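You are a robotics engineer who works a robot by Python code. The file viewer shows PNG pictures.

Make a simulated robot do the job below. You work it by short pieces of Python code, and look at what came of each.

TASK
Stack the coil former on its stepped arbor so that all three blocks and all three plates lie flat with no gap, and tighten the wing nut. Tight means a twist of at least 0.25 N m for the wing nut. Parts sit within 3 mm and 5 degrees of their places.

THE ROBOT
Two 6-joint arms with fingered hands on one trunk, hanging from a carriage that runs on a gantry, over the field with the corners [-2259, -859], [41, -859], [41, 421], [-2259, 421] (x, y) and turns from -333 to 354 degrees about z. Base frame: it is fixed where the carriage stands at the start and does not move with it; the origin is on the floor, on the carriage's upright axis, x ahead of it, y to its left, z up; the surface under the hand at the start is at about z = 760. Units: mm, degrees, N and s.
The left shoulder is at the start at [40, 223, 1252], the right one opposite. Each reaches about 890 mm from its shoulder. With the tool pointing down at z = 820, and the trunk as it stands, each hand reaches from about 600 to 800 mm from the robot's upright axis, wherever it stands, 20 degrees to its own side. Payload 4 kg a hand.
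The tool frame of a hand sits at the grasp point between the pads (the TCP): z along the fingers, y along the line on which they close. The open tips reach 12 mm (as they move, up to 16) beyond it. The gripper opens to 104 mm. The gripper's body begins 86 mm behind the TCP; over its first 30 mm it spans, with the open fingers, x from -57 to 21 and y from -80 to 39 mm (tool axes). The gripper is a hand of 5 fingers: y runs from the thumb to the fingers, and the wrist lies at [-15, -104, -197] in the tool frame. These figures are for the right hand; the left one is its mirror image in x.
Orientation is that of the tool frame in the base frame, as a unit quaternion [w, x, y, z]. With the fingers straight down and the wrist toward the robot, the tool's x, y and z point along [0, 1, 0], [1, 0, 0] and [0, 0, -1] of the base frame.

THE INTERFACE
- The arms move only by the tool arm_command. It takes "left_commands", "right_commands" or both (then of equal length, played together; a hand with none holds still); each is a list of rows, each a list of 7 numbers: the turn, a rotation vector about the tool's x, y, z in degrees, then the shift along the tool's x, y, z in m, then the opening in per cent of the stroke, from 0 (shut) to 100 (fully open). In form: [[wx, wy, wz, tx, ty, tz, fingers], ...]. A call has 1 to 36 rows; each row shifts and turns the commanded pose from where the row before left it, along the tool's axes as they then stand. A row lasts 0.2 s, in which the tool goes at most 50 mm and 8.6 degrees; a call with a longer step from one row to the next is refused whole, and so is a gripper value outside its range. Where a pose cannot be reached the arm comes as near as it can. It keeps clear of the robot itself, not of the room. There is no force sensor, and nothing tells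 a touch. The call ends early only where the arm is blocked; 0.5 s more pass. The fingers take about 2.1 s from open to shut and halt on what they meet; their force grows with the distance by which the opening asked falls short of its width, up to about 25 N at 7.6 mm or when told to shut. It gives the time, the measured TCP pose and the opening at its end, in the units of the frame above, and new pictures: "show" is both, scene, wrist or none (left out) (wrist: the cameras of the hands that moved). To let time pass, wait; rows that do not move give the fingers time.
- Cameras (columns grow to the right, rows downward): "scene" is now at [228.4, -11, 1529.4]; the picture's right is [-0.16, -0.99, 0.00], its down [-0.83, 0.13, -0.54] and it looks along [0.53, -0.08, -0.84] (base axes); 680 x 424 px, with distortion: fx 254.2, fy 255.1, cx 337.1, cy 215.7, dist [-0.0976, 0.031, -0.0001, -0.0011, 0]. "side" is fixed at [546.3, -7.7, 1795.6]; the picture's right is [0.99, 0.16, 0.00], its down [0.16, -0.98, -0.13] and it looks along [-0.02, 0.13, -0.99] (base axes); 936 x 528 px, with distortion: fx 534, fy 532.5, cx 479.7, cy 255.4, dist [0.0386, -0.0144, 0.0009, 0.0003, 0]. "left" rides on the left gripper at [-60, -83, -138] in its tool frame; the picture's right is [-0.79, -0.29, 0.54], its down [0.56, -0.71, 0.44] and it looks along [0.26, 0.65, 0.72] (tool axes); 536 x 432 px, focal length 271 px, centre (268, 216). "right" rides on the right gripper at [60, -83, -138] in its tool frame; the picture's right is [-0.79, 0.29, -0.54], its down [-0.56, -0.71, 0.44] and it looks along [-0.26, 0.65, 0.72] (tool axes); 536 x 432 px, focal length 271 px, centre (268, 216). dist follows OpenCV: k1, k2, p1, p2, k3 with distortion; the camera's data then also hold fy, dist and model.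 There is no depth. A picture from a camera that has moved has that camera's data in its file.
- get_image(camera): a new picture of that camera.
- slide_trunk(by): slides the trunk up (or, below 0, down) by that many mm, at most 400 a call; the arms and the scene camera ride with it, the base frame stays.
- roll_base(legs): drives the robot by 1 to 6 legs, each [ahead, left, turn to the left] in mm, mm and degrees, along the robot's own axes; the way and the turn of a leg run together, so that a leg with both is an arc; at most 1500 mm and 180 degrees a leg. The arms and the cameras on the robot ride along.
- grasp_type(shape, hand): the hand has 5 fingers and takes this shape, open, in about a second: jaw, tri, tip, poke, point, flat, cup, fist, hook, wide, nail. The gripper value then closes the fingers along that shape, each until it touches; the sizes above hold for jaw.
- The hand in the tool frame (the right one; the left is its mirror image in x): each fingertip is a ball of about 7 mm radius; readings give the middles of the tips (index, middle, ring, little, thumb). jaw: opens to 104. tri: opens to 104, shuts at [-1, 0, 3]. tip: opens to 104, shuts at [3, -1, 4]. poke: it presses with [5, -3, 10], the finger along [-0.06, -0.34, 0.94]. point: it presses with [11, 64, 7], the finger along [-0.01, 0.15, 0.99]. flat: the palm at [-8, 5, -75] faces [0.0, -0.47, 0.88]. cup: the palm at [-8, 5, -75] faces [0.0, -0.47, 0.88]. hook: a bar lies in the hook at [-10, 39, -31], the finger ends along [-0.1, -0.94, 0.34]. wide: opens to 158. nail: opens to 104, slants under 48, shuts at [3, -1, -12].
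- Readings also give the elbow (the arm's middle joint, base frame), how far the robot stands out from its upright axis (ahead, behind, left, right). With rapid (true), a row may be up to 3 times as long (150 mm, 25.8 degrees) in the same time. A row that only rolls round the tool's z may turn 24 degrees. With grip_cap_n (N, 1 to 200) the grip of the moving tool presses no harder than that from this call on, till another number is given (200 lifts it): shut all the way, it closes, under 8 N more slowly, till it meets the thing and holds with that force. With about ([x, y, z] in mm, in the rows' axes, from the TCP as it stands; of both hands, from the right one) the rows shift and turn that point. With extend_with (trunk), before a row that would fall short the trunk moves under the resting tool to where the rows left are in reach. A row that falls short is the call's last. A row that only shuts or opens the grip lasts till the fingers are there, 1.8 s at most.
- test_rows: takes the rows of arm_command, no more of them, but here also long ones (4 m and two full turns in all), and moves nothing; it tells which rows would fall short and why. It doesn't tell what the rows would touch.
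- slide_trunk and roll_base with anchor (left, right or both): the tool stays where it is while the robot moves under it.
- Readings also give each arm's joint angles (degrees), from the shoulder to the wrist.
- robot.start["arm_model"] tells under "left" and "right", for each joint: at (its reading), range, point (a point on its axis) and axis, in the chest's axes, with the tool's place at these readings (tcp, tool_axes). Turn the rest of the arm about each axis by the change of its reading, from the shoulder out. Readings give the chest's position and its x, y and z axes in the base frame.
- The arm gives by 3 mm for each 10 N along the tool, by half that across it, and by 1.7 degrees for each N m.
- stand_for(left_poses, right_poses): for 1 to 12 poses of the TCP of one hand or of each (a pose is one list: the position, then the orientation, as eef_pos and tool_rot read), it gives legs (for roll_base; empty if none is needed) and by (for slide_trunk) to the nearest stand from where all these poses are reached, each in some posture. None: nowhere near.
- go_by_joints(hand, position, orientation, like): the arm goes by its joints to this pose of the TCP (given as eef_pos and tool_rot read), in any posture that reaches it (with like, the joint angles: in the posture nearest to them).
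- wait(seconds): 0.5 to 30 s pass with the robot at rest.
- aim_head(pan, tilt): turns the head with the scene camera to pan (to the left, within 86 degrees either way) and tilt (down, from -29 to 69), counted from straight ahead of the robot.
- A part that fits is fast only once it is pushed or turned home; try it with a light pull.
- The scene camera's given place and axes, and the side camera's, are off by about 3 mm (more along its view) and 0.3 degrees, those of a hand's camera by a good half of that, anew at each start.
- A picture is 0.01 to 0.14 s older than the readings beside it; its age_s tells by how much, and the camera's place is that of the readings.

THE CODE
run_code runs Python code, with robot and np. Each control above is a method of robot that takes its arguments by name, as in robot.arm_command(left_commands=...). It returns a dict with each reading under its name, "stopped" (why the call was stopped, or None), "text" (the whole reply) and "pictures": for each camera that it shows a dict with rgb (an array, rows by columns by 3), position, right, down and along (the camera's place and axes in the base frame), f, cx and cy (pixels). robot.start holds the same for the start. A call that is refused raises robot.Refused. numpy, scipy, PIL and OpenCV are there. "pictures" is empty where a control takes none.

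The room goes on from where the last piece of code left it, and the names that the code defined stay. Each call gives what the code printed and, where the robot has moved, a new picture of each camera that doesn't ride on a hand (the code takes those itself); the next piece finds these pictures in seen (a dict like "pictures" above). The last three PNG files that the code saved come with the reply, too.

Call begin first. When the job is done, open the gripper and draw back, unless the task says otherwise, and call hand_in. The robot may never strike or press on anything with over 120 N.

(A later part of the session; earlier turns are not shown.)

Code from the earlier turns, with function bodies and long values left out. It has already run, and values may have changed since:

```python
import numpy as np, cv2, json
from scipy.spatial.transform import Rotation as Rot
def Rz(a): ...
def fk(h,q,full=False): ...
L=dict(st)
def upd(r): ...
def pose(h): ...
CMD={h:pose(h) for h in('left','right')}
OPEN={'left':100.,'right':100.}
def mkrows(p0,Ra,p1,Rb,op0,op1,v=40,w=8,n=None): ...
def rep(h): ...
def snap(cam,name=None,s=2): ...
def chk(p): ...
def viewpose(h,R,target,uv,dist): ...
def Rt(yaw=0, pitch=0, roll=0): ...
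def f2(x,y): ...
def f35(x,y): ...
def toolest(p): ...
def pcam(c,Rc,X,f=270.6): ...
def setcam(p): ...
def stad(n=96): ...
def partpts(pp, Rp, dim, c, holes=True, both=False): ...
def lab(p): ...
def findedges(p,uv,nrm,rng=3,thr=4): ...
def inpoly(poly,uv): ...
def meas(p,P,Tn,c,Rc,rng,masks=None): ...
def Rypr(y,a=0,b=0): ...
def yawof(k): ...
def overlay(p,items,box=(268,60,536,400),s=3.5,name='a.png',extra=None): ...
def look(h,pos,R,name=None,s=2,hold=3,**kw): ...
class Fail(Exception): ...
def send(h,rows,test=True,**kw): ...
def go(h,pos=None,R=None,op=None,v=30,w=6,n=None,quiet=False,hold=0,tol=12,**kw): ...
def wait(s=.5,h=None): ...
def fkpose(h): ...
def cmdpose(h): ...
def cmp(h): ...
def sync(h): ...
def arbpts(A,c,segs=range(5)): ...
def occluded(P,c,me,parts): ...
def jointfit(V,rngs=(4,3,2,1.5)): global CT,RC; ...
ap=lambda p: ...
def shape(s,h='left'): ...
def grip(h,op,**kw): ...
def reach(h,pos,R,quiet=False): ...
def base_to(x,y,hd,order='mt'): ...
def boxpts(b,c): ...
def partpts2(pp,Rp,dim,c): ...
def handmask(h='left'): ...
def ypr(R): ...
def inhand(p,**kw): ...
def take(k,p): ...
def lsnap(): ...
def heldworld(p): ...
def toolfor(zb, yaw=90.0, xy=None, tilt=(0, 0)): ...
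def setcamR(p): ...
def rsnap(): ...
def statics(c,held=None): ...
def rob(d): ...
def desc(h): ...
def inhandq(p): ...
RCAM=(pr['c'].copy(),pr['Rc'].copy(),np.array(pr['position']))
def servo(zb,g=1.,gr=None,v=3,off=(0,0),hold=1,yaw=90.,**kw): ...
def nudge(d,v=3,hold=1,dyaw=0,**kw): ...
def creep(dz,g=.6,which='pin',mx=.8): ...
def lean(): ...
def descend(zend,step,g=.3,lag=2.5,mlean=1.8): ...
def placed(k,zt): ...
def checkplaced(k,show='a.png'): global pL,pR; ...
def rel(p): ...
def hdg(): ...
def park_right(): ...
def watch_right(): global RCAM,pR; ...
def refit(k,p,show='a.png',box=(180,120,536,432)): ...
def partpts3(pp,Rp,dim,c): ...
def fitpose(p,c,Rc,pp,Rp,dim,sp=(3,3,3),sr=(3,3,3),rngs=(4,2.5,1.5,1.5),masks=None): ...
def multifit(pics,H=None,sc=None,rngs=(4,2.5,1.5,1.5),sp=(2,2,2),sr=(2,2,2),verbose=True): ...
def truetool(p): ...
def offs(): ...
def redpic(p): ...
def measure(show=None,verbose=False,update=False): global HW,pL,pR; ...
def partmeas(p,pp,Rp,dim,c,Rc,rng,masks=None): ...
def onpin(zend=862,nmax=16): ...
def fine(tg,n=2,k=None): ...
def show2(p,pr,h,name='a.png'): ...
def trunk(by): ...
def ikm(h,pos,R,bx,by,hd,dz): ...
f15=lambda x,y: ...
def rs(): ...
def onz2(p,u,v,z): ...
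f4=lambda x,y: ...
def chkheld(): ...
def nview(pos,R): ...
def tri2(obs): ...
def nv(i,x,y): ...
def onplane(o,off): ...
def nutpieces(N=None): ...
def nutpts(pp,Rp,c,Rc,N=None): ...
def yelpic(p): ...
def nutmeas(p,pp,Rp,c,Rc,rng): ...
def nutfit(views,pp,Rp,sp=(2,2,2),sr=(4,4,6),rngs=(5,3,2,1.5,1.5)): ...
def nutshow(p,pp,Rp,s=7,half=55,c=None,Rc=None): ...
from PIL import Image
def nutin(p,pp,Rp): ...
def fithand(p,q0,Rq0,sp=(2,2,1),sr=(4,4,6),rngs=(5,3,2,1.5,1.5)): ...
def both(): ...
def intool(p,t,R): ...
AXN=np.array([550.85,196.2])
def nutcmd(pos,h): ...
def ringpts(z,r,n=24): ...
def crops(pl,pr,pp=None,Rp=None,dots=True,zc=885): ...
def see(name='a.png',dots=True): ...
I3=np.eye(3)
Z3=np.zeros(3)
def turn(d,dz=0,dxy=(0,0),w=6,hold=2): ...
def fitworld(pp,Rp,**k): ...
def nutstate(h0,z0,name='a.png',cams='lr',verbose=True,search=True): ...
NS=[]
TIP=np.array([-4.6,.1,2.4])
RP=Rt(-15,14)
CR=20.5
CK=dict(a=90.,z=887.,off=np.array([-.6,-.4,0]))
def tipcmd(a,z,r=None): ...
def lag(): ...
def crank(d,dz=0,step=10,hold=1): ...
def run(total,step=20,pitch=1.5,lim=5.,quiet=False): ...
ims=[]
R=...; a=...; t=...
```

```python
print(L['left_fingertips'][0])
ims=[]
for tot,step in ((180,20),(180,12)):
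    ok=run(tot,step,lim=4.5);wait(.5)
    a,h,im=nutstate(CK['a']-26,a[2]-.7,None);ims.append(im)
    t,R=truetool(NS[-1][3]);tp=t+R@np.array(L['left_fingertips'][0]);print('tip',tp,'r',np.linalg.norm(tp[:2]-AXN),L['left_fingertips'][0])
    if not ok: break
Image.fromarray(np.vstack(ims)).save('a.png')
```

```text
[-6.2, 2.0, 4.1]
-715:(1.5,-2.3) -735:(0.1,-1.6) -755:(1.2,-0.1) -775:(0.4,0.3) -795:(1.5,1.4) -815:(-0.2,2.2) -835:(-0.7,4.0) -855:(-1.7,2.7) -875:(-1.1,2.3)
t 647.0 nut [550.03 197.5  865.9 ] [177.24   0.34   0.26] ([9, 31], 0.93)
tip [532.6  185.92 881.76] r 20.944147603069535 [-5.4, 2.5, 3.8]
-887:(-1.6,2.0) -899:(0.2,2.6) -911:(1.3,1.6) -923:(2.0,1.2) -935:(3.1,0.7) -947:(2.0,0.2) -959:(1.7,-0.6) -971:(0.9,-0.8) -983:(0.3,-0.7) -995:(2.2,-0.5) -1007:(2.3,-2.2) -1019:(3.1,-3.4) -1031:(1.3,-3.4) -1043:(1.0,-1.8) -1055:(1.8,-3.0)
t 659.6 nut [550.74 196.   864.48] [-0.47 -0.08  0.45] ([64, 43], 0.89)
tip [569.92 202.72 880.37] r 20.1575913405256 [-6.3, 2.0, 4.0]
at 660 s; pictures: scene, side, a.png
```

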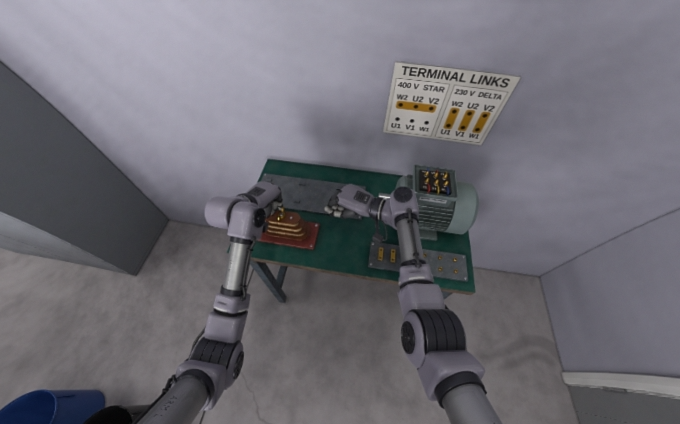

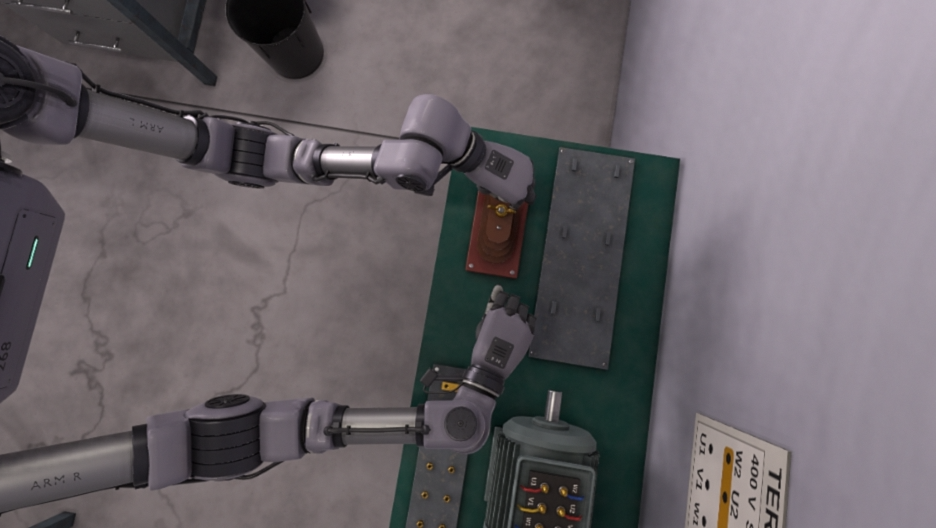

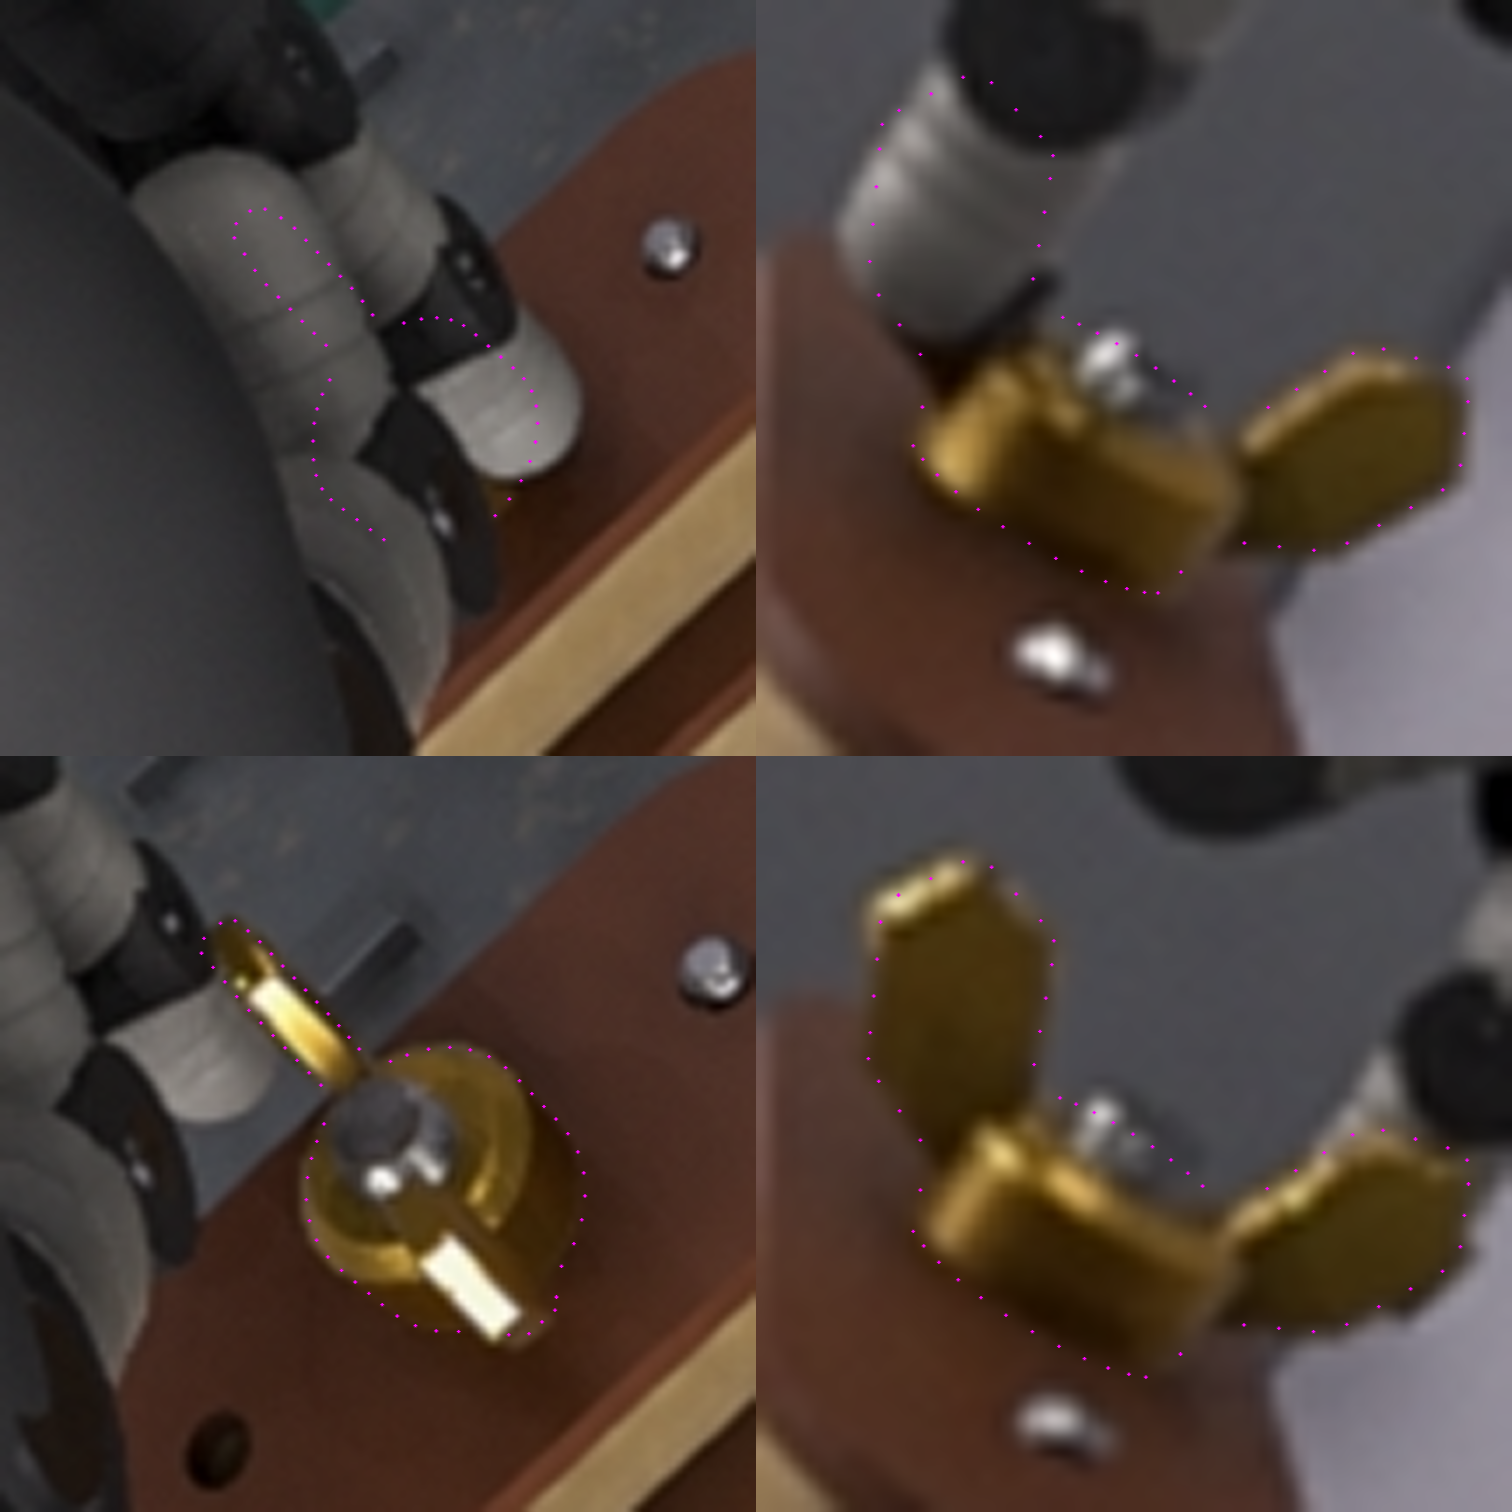

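```python
TIP0=np.array([-5.9,2.2,3.9])
def cmeas(hguess,name=None):
    pl,pr=both();t,R=truetool(pl);aa=np.radians(CK['a']);tg=np.array([np.sin(aa),-np.cos(aa),0])
    V=[(pl,pl['c'],pl['Rc']),intool(pr,Z3,I3)];best=None
    for dh in (0,10):
        n_,b,info=nutfit(V,np.array([550.8,196.2,864.3]),Rz(hguess+dh),sp=(.3,.3,.6),sr=(.3,.3,15),rngs=(4,2.5,1.5,1.5))
        sc=sum(info[0])/(.5+info[1])
        if best is None or sc>best[0]: best=(sc,n_,b,info)
    sc,n_,b,info=best;h=hguess+((ypr(b)[0]-hguess+180)%360-180)
    f=np.array(L['left_fingertips'][0]);l=lag()
    print('a %.0f nut hdg %.1f (a-h %.1f) z %.2f n%s | arm lag cam %.1f read %.1f finger %.1f tip %s'%(CK['a'],h,CK['a']-h,n_[2],info[0],(CMD['left'][0]-CK['off']-t)@tg,l[0],(R@(TIP0-f))@tg,f))
    im=crops(pl,pr,n_,b,zc=878)
    if name: Image.fromarray(im).save(name)
    NS.append((L['time'],n_,h,pl,pr))
    return h,(CMD['left'][0]-CK['off']-t)@tg+(R@(TIP0-f))@tg,im
h,lg,im=cmeas(CK['a']-26)
for i in range(16):
    crank(-10,-.04,hold=2)
    h,lg,im=cmeas(CK['a']-24)
    if lg>3.2: break
Image.fromarray(im).save('a.png')
```

```text
a -1055 nut hdg -1080.7 (a-h 25.7) z 864.48 n[65, 43] | arm lag cam 0.6 read 1.4 finger -0.2 tip [-6.3  2.   4. ]
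a -1065 nut hdg -1088.2 (a-h 23.2) z 864.36 n[54, 44] | arm lag cam 0.4 read -0.1 finger -0.3 tip [-6.3  2.   4. ]
right cam reading moved [-1.2  2.4 -0.5]
a -1075 nut hdg -1099.0 (a-h 24.0) z 864.28 n[59, 44] | arm lag cam 0.5 read 1.9 finger -0.3 tip [-6.3  2.   4. ]
right cam reading moved [-1.1  2.3 -0.5]
a -1085 nut hdg -1107.1 (a-h 22.1) z 864.27 n[72, 47] | arm lag cam 0.5 read 1.7 finger -0.4 tip [-6.3  2.   4. ]
a -1095 nut hdg -1117.8 (a-h 22.8) z 864.25 n[77, 45] | arm lag cam -0.1 read 1.2 finger -0.0 tip [-5.9  2.9  4.8]
right cam reading moved [-1.   2.3 -0.4]
a -1105 nut hdg -1124.4 (a-h 19.4) z 864.57 n[69, 39] | arm lag cam 0.3 read 0.1 finger 0.2 tip [-5.9  2.9  4.8]
a -1115 nut hdg -1134.2 (a-h 19.2) z 864.53 n[62, 37] | arm lag cam 0.1 read 0.7 finger 0.3 tip [-5.9  2.9  4.8]
a -1125 nut hdg -1146.7 (a-h 21.7) z 864.31 n[50, 36] | arm lag cam -1.0 read 0.1 finger 0.3 tip [-5.9  2.6  4.4]
a -1135 nut hdg -1154.3 (a-h 19.3) z 864.27 n[47, 29] | arm lag cam -0.9 read -0.3 finger 0.0 tip [-6.   2.3  4.1]
a -1145 nut hdg -1166.5 (a-h 21.5) z 864.22 n[44, 30] | arm lag cam -1.1 read -0.3 finger -0.2 tip [-5.9  1.8  4.4]
a -1155 nut hdg -1180.3 (a-h 25.3) z 864.27 n[40, 19] | arm lag cam -0.7 read 0.3 finger -0.2 tip [-5.9  1.8  4.4]
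a -1165 nut hdg -1187.0 (a-h 22.0) z 864.02 n[32, 17] | arm lag cam -1.1 read 0.6 finger 0.6 tip [-6.2  2.8  4.6]
a -1175 nut hdg -1192.2 (a-h 17.2) z 864.32 n[25, 14] | arm lag cam -0.5 read 1.2 finger 0.7 tip [-6.2  2.8  4.6]
a -1185 nut hdg -1204.9 (a-h 19.9) z 864.30 n[22, 14] | arm lag cam -1.4 read -0.9 finger -0.3 tip [-6.3  1.8  4.3]
a -1195 nut hdg -1213.8 (a-h 18.8) z 864.33 n[16, 31] | arm lag cam -1.0 read -1.3 finger -0.2 tip [-6.3  1.8  4.3]
a -1205 nut hdg -1222.2 (a-h 17.2) z 864.32 n[11, 31] | arm lag cam -0.7 read -0.7 finger -0.1 tip [-6.3  1.8  4.3]
a -1215 nut hdg -1233.1 (a-h 18.1) z 864.16 n[7, 29] | arm lag cam -0.6 read 0.1 finger 1.1 tip [-6.1  3.2  4.5]
at 673 s; pictures: scene, side, a.png
```

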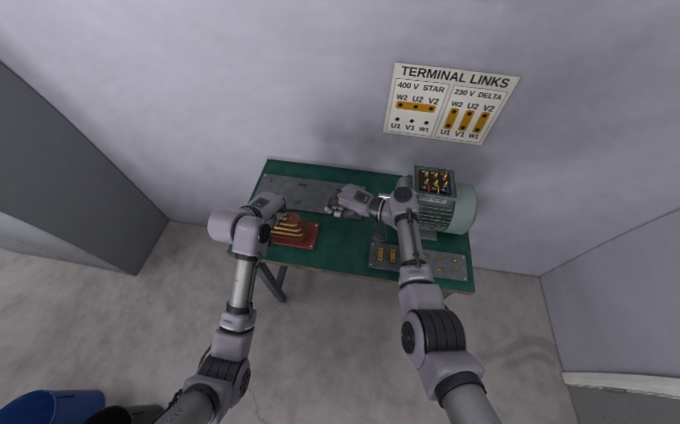

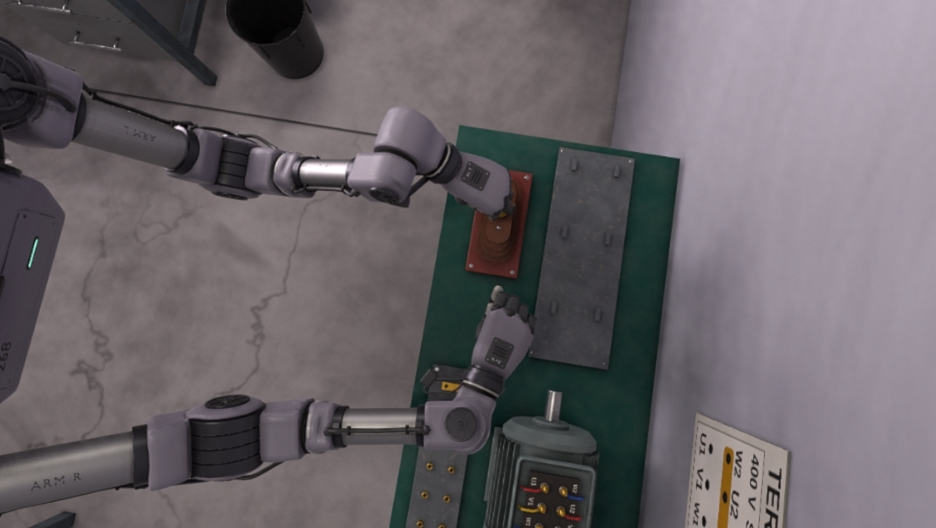

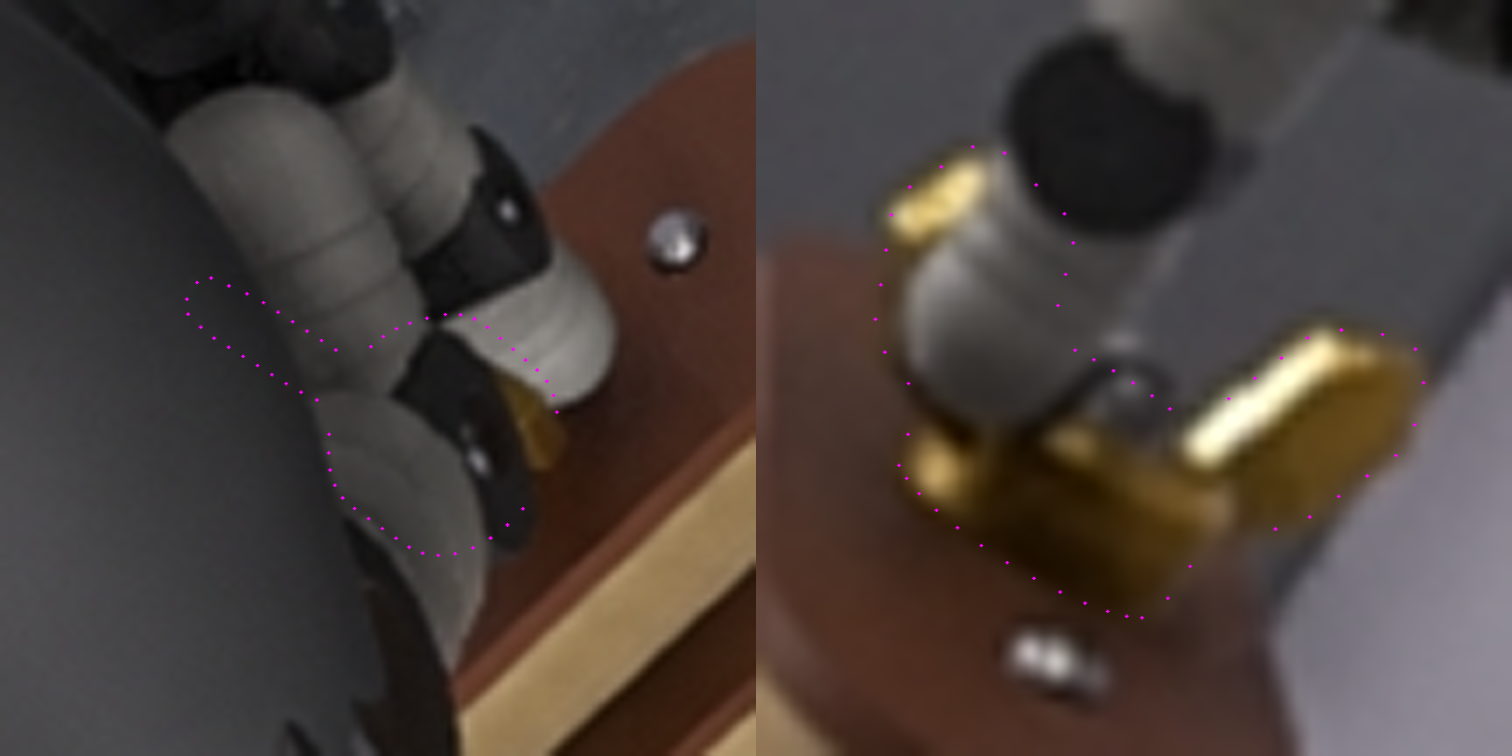

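```python
def both():
    pl=lsnap();multifit([pl],None,verbose=False)
    pr=rsnap();pr['c'],pr['Rc']=RCAM[0].copy(),RCAM[1].copy()
    if np.linalg.norm(np.array(pr['position'])-RCAM[2])>4: print('right cam reading moved',np.array(pr['position'])-RCAM[2])
    return pl,pr
for i in range(20):
    crank(-10,-.03,hold=2)
    h,lg,im=cmeas(CK['a']-22)
    if lg>3.0: break
Image.fromarray(im).save('a.png')
```

```text
a -1225 nut hdg -1240.1 (a-h 15.1) z 864.16 n[8, 29] | arm lag cam 0.3 read -0.3 finger 0.1 tip [-6.3  2.1  3.6]
a -1235 nut hdg -1245.1 (a-h 10.1) z 863.84 n[5, 23] | arm lag cam 0.7 read -0.9 finger 0.2 tip [-6.3  2.1  3.6]
a -1245 nut hdg -1250.0 (a-h 5.0) z 863.44 n[9, 24] | arm lag cam 1.6 read 0.6 finger 0.8 tip [-5.9  3.9  3.7]
a -1255 nut hdg -1289.0 (a-h 34.0) z 864.67 n[14, 25] | arm lag cam 2.0 read 0.7 finger 0.1 tip [-6.1  2.   3.7]
a -1265 nut hdg -1289.4 (a-h 24.4) z 864.29 n[14, 28] | arm lag cam 2.2 read 2.5 finger 0.4 tip [-6.2  2.7  3.8]
a -1275 nut hdg -1285.3 (a-h 10.3) z 864.39 n[30, 26] | arm lag cam 3.1 read 1.8 finger 0.3 tip [-6.2  2.7  3.8]
at 678 s; pictures: scene, side, a.png
```

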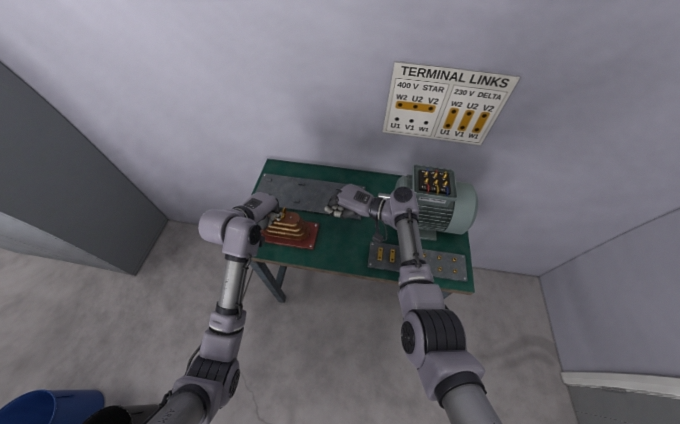

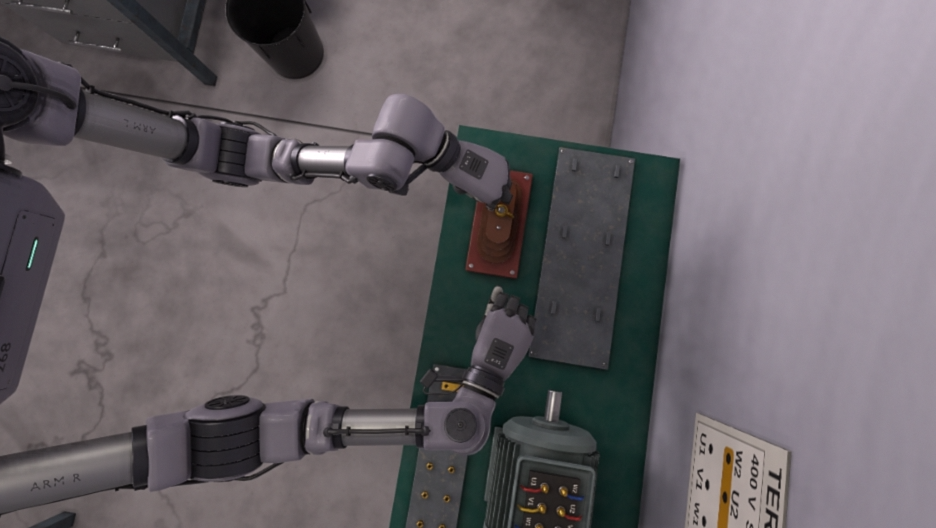

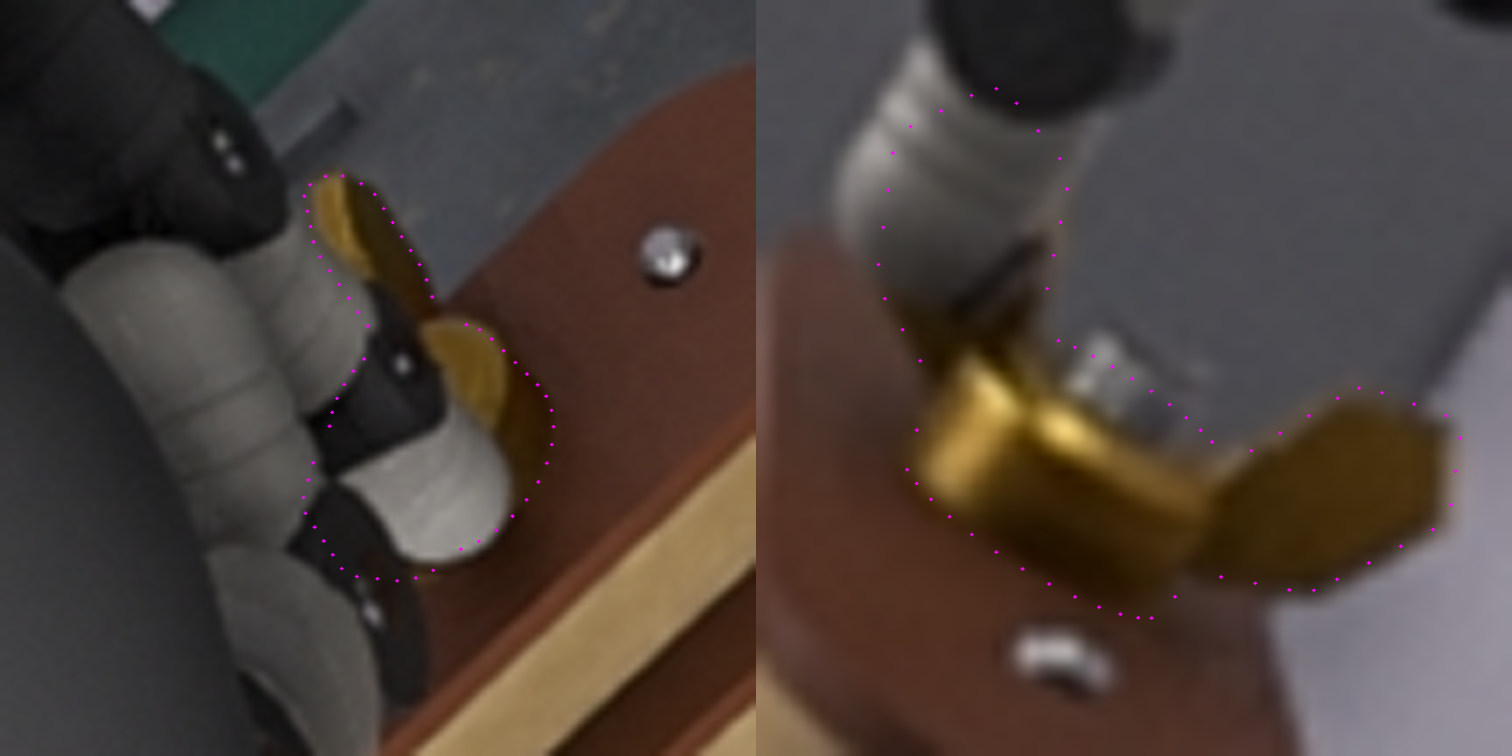

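```python
def wingload():
    pl=NS[-1][3];t,R=truetool(pl);h=np.radians(NS[-1][2]);u=np.array([np.cos(h),np.sin(h),0]);n=np.array([np.sin(h),-np.cos(h),0])
    tp=t+R@np.array(L['left_fingertips'][0])-np.array([*AXN,0]);e=CMD['left'][0]-CK['off']-t
    print('     tip along wing %.1f, off face %.1f, z %.1f | deflection normal %.1f along %.1f up %.1f | rot'%(tp@u,-tp@n,tp[2],e@n,-e@u,-e[2]),Rot.from_matrix(R@RP.T).as_rotvec(degrees=True))
wingload()
for d in (6,6,6,-6,-6,-6):
    crank(d,0,step=3,hold=2);wait(.5)
    h,lg,im=cmeas(-1288);wingload()
Image.fromarray(im).save('a.png')
```

```text
tip along wing 17.2, off face 7.9, z 880.6 | deflection normal 3.2 along 0.2 up 0.2 | rot [-0.36 -0.01 -0.15]
a -1269 nut hdg -1288.3 (a-h 19.3) z 864.05 n[28, 27] | arm lag cam 1.0 read 0.4 finger -0.4 tip [-5.7  0.6  3.8]
     tip along wing 19.3, off face 9.1, z 879.7 | deflection normal 1.5 along 1.0 up -0.2 | rot [-0.19  0.04 -0.05]
a -1263 nut hdg -1285.7 (a-h 22.7) z 863.74 n[22, 25] | arm lag cam 0.4 read -1.1 finger -2.0 tip [-4.7 -1.9  3.1]
     tip along wing 22.0, off face 9.4, z 879.8 | deflection normal 1.0 along 1.4 up -0.2 | rot [-0.11 -0.01 -0.07]
a -1257 nut hdg -1286.1 (a-h 29.1) z 863.83 n[19, 26] | arm lag cam 0.3 read -0.5 finger -1.8 tip [-5.  -0.5  2.5]
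     tip along wing 19.3, off face 11.3, z 879.7 | deflection normal 0.8 along 0.9 up -1.2 | rot [-0.05  0.01 -0.  ]
a -1263 nut hdg -1285.9 (a-h 22.9) z 863.70 n[20, 27] | arm lag cam 0.4 read -1.7 finger -1.5 tip [-5.  -0.5  2.5]
     tip along wing 20.4, off face 9.4, z 880.7 | deflection normal 0.9 along 1.1 up -0.2 | rot [-0.1   0.03 -0.04]
a -1269 nut hdg -1285.0 (a-h 16.0) z 863.77 n[30, 25] | arm lag cam 1.2 read 0.5 finger -1.2 tip [-5.  -0.5  2.5]
     tip along wing 21.3, off face 7.7, z 880.6 | deflection normal 1.6 along 1.1 up -0.3 | rot [-0.14 -0.05 -0.08]
a -1275 nut hdg -1286.3 (a-h 11.3) z 864.05 n[28, 27] | arm lag cam 2.8 read 3.5 finger -0.3 tip [-5.6 -0.5  2.7]
     tip along wing 20.1, off face 8.0, z 880.0 | deflection normal 2.8 along -0.3 up -0.8 | rot [-0.22 -0.01 -0.07]
at 687 s; pictures: scene, side, a.png
```

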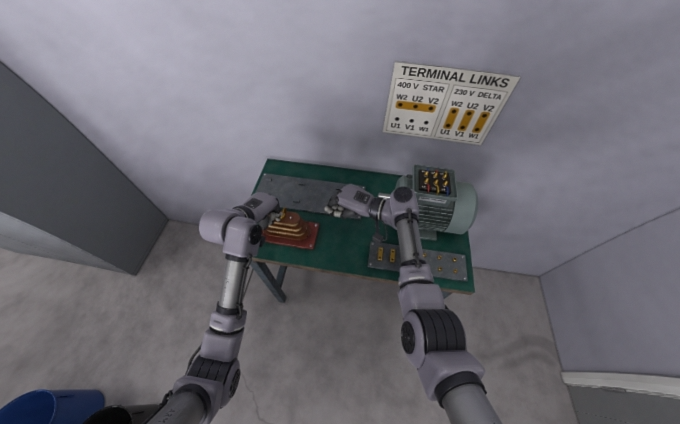

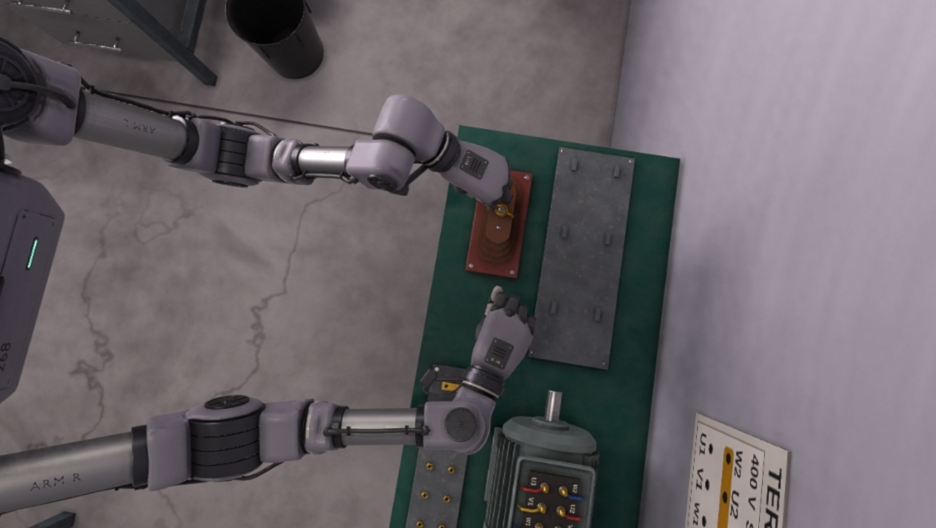

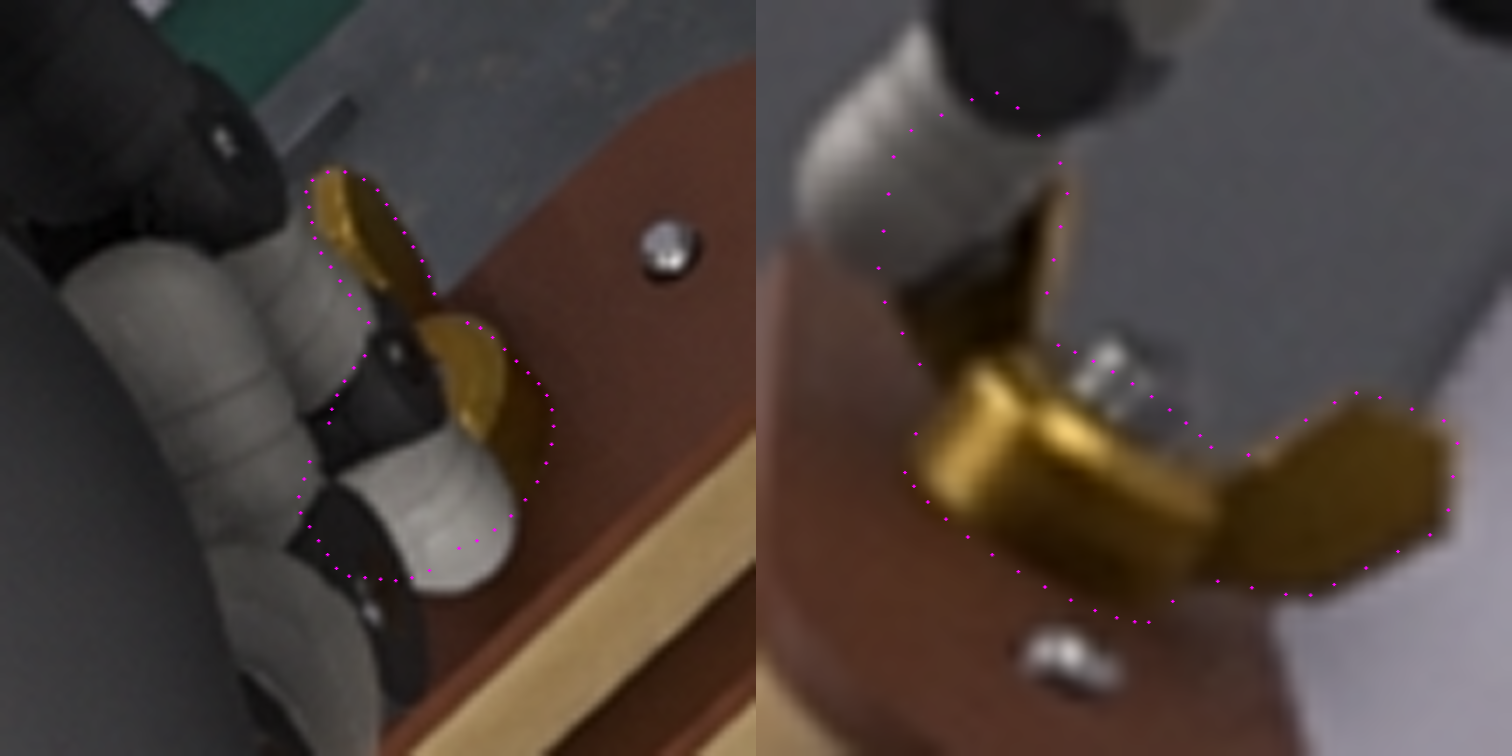

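```python
def wingload():
    pl=NS[-1][3];t,R=truetool(pl);h=np.radians(NS[-1][2]);u=np.array([np.cos(h),np.sin(h),0]);n=np.array([np.sin(h),-np.cos(h),0])
    tp=t+R@np.array(L['left_fingertips'][0])-np.array([*AXN,0]);e=CMD['left'][0]-CK['off']-t
    print('     tip along wing %.1f, off face %.1f, z %.1f | deflection normal %.1f along %.1f up %.1f | rot'%(tp@u,-tp@n,tp[2],e@n,-e@u,-e[2]),Rot.from_matrix(R@RP.T).as_rotvec(degrees=True))
    return e@n,tp@u
crank(10,0,step=4,hold=1);CR=18.8;crank(-4,0,step=4,hold=1)
ims=[]
for i in range(10):
    crank(-6,0,step=3,hold=2);wait(.5)
    h,lg,im=cmeas(h-4);dn,al=wingload();ims.append(im)
    if dn>4.9 or al>22.5: break
Image.fromarray(im).save('a.png')
```

```text
a -1275 nut hdg -1287.4 (a-h 12.4) z 864.32 n[40, 29] | arm lag cam 2.3 read 1.0 finger -0.1 tip [-5.8 -5.5  0.2]
     tip along wing 24.5, off face 9.0, z 881.1 | deflection normal 2.5 along 0.6 up -0.9 | rot [-0.3   0.01 -0.13]
at 690 s; pictures: scene, side, a.png
```

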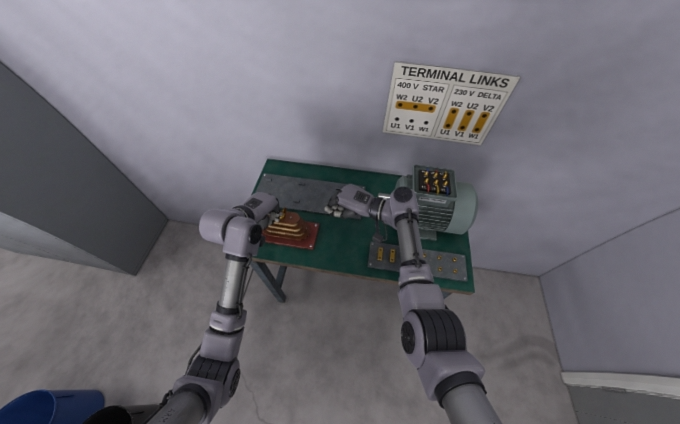

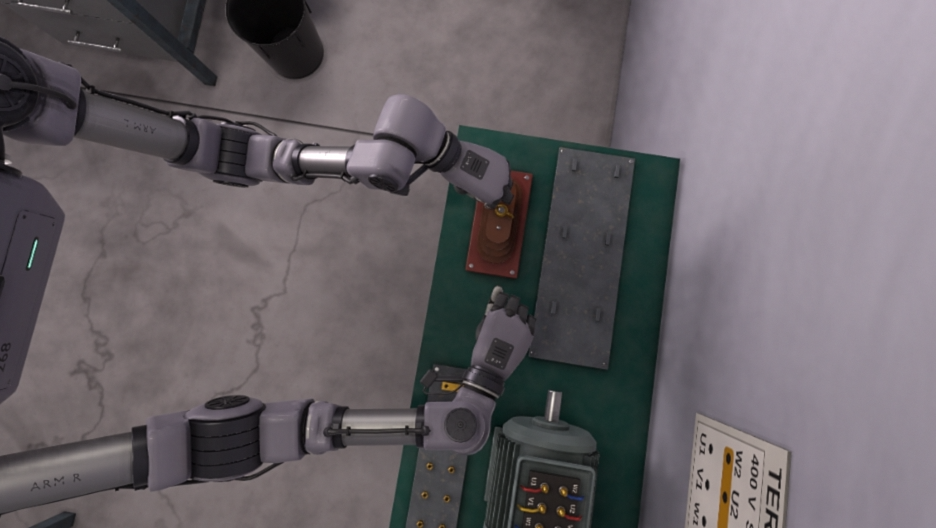

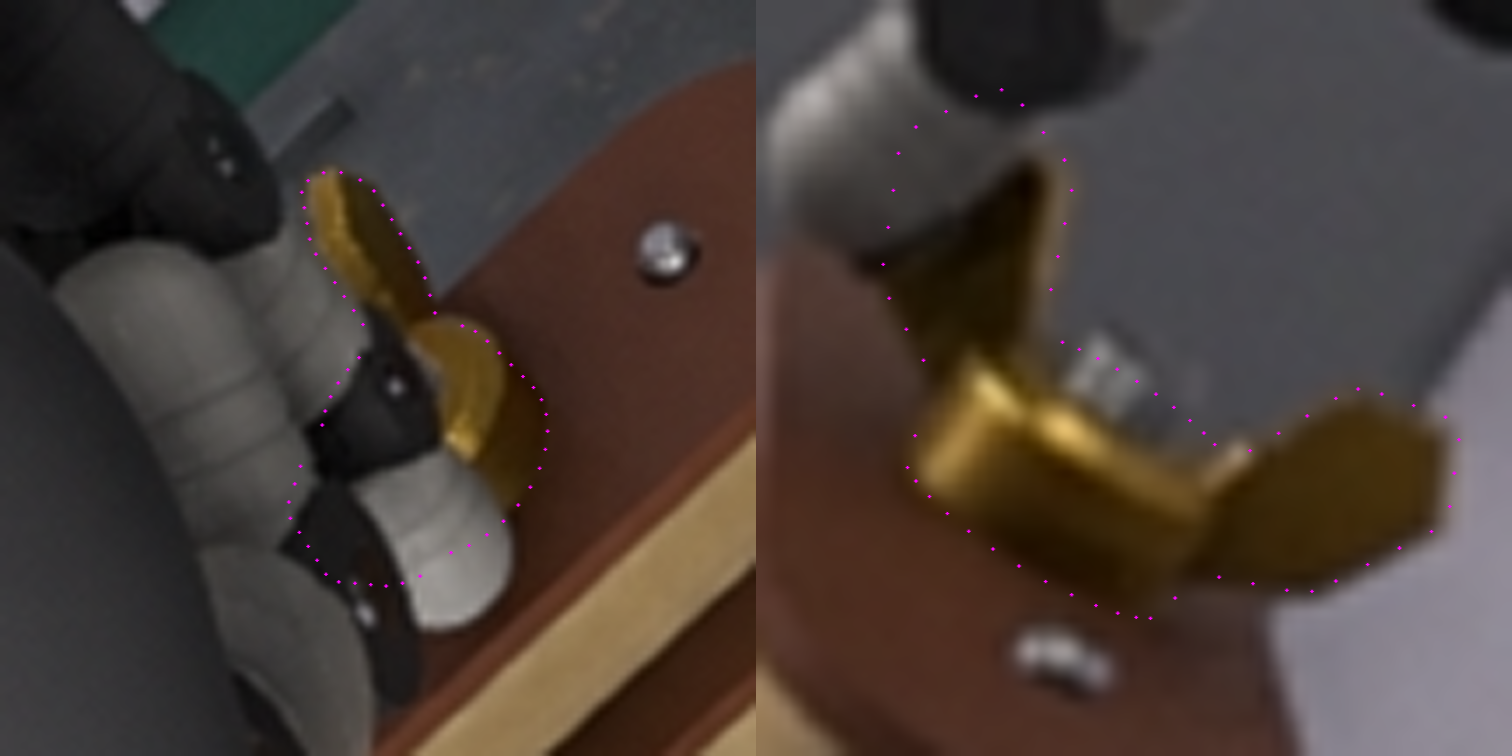

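```python
crank(22,0,step=5,hold=1)
nudge([0,0,32],v=8,hold=1)
shape('poke','left');wait(.5);print(L['left_fingertips'][0])
CR=20.;CK['a']=14.;CK['z']=882.;RP=Rt(-15,14)
go('left',tipcmd(14,912),RP,v=10,hold=1,quiet=True);wait(.5)
a,h,im0=nutstate(-27,864,None)
go('left',tipcmd(14,882),RP,v=5,hold=2,quiet=True);wait(.5)
h,lg,im=cmeas(-27);wingload()
Image.fromarray(np.vstack([im0,im])).save('a.png')
```

```text
[-5.6, -1.0, 2.7]
t 695.9 nut [550.86 196.45 863.75] [-27.51  -0.64   0.3 ] ([72, 47], 0.84)
a 14 nut hdg -27.4 (a-h 41.4) z 863.57 n[69, 44] | arm lag cam 1.2 read 1.8 finger 1.9 tip [-5.6 -1.   2.7]
     tip along wing 12.6, off face 12.2, z 882.1 | deflection normal 0.1 along -1.6 up 0.7 | rot [-0.16  0.    0.01]
at 698 s; pictures: scene, side, a.png
```

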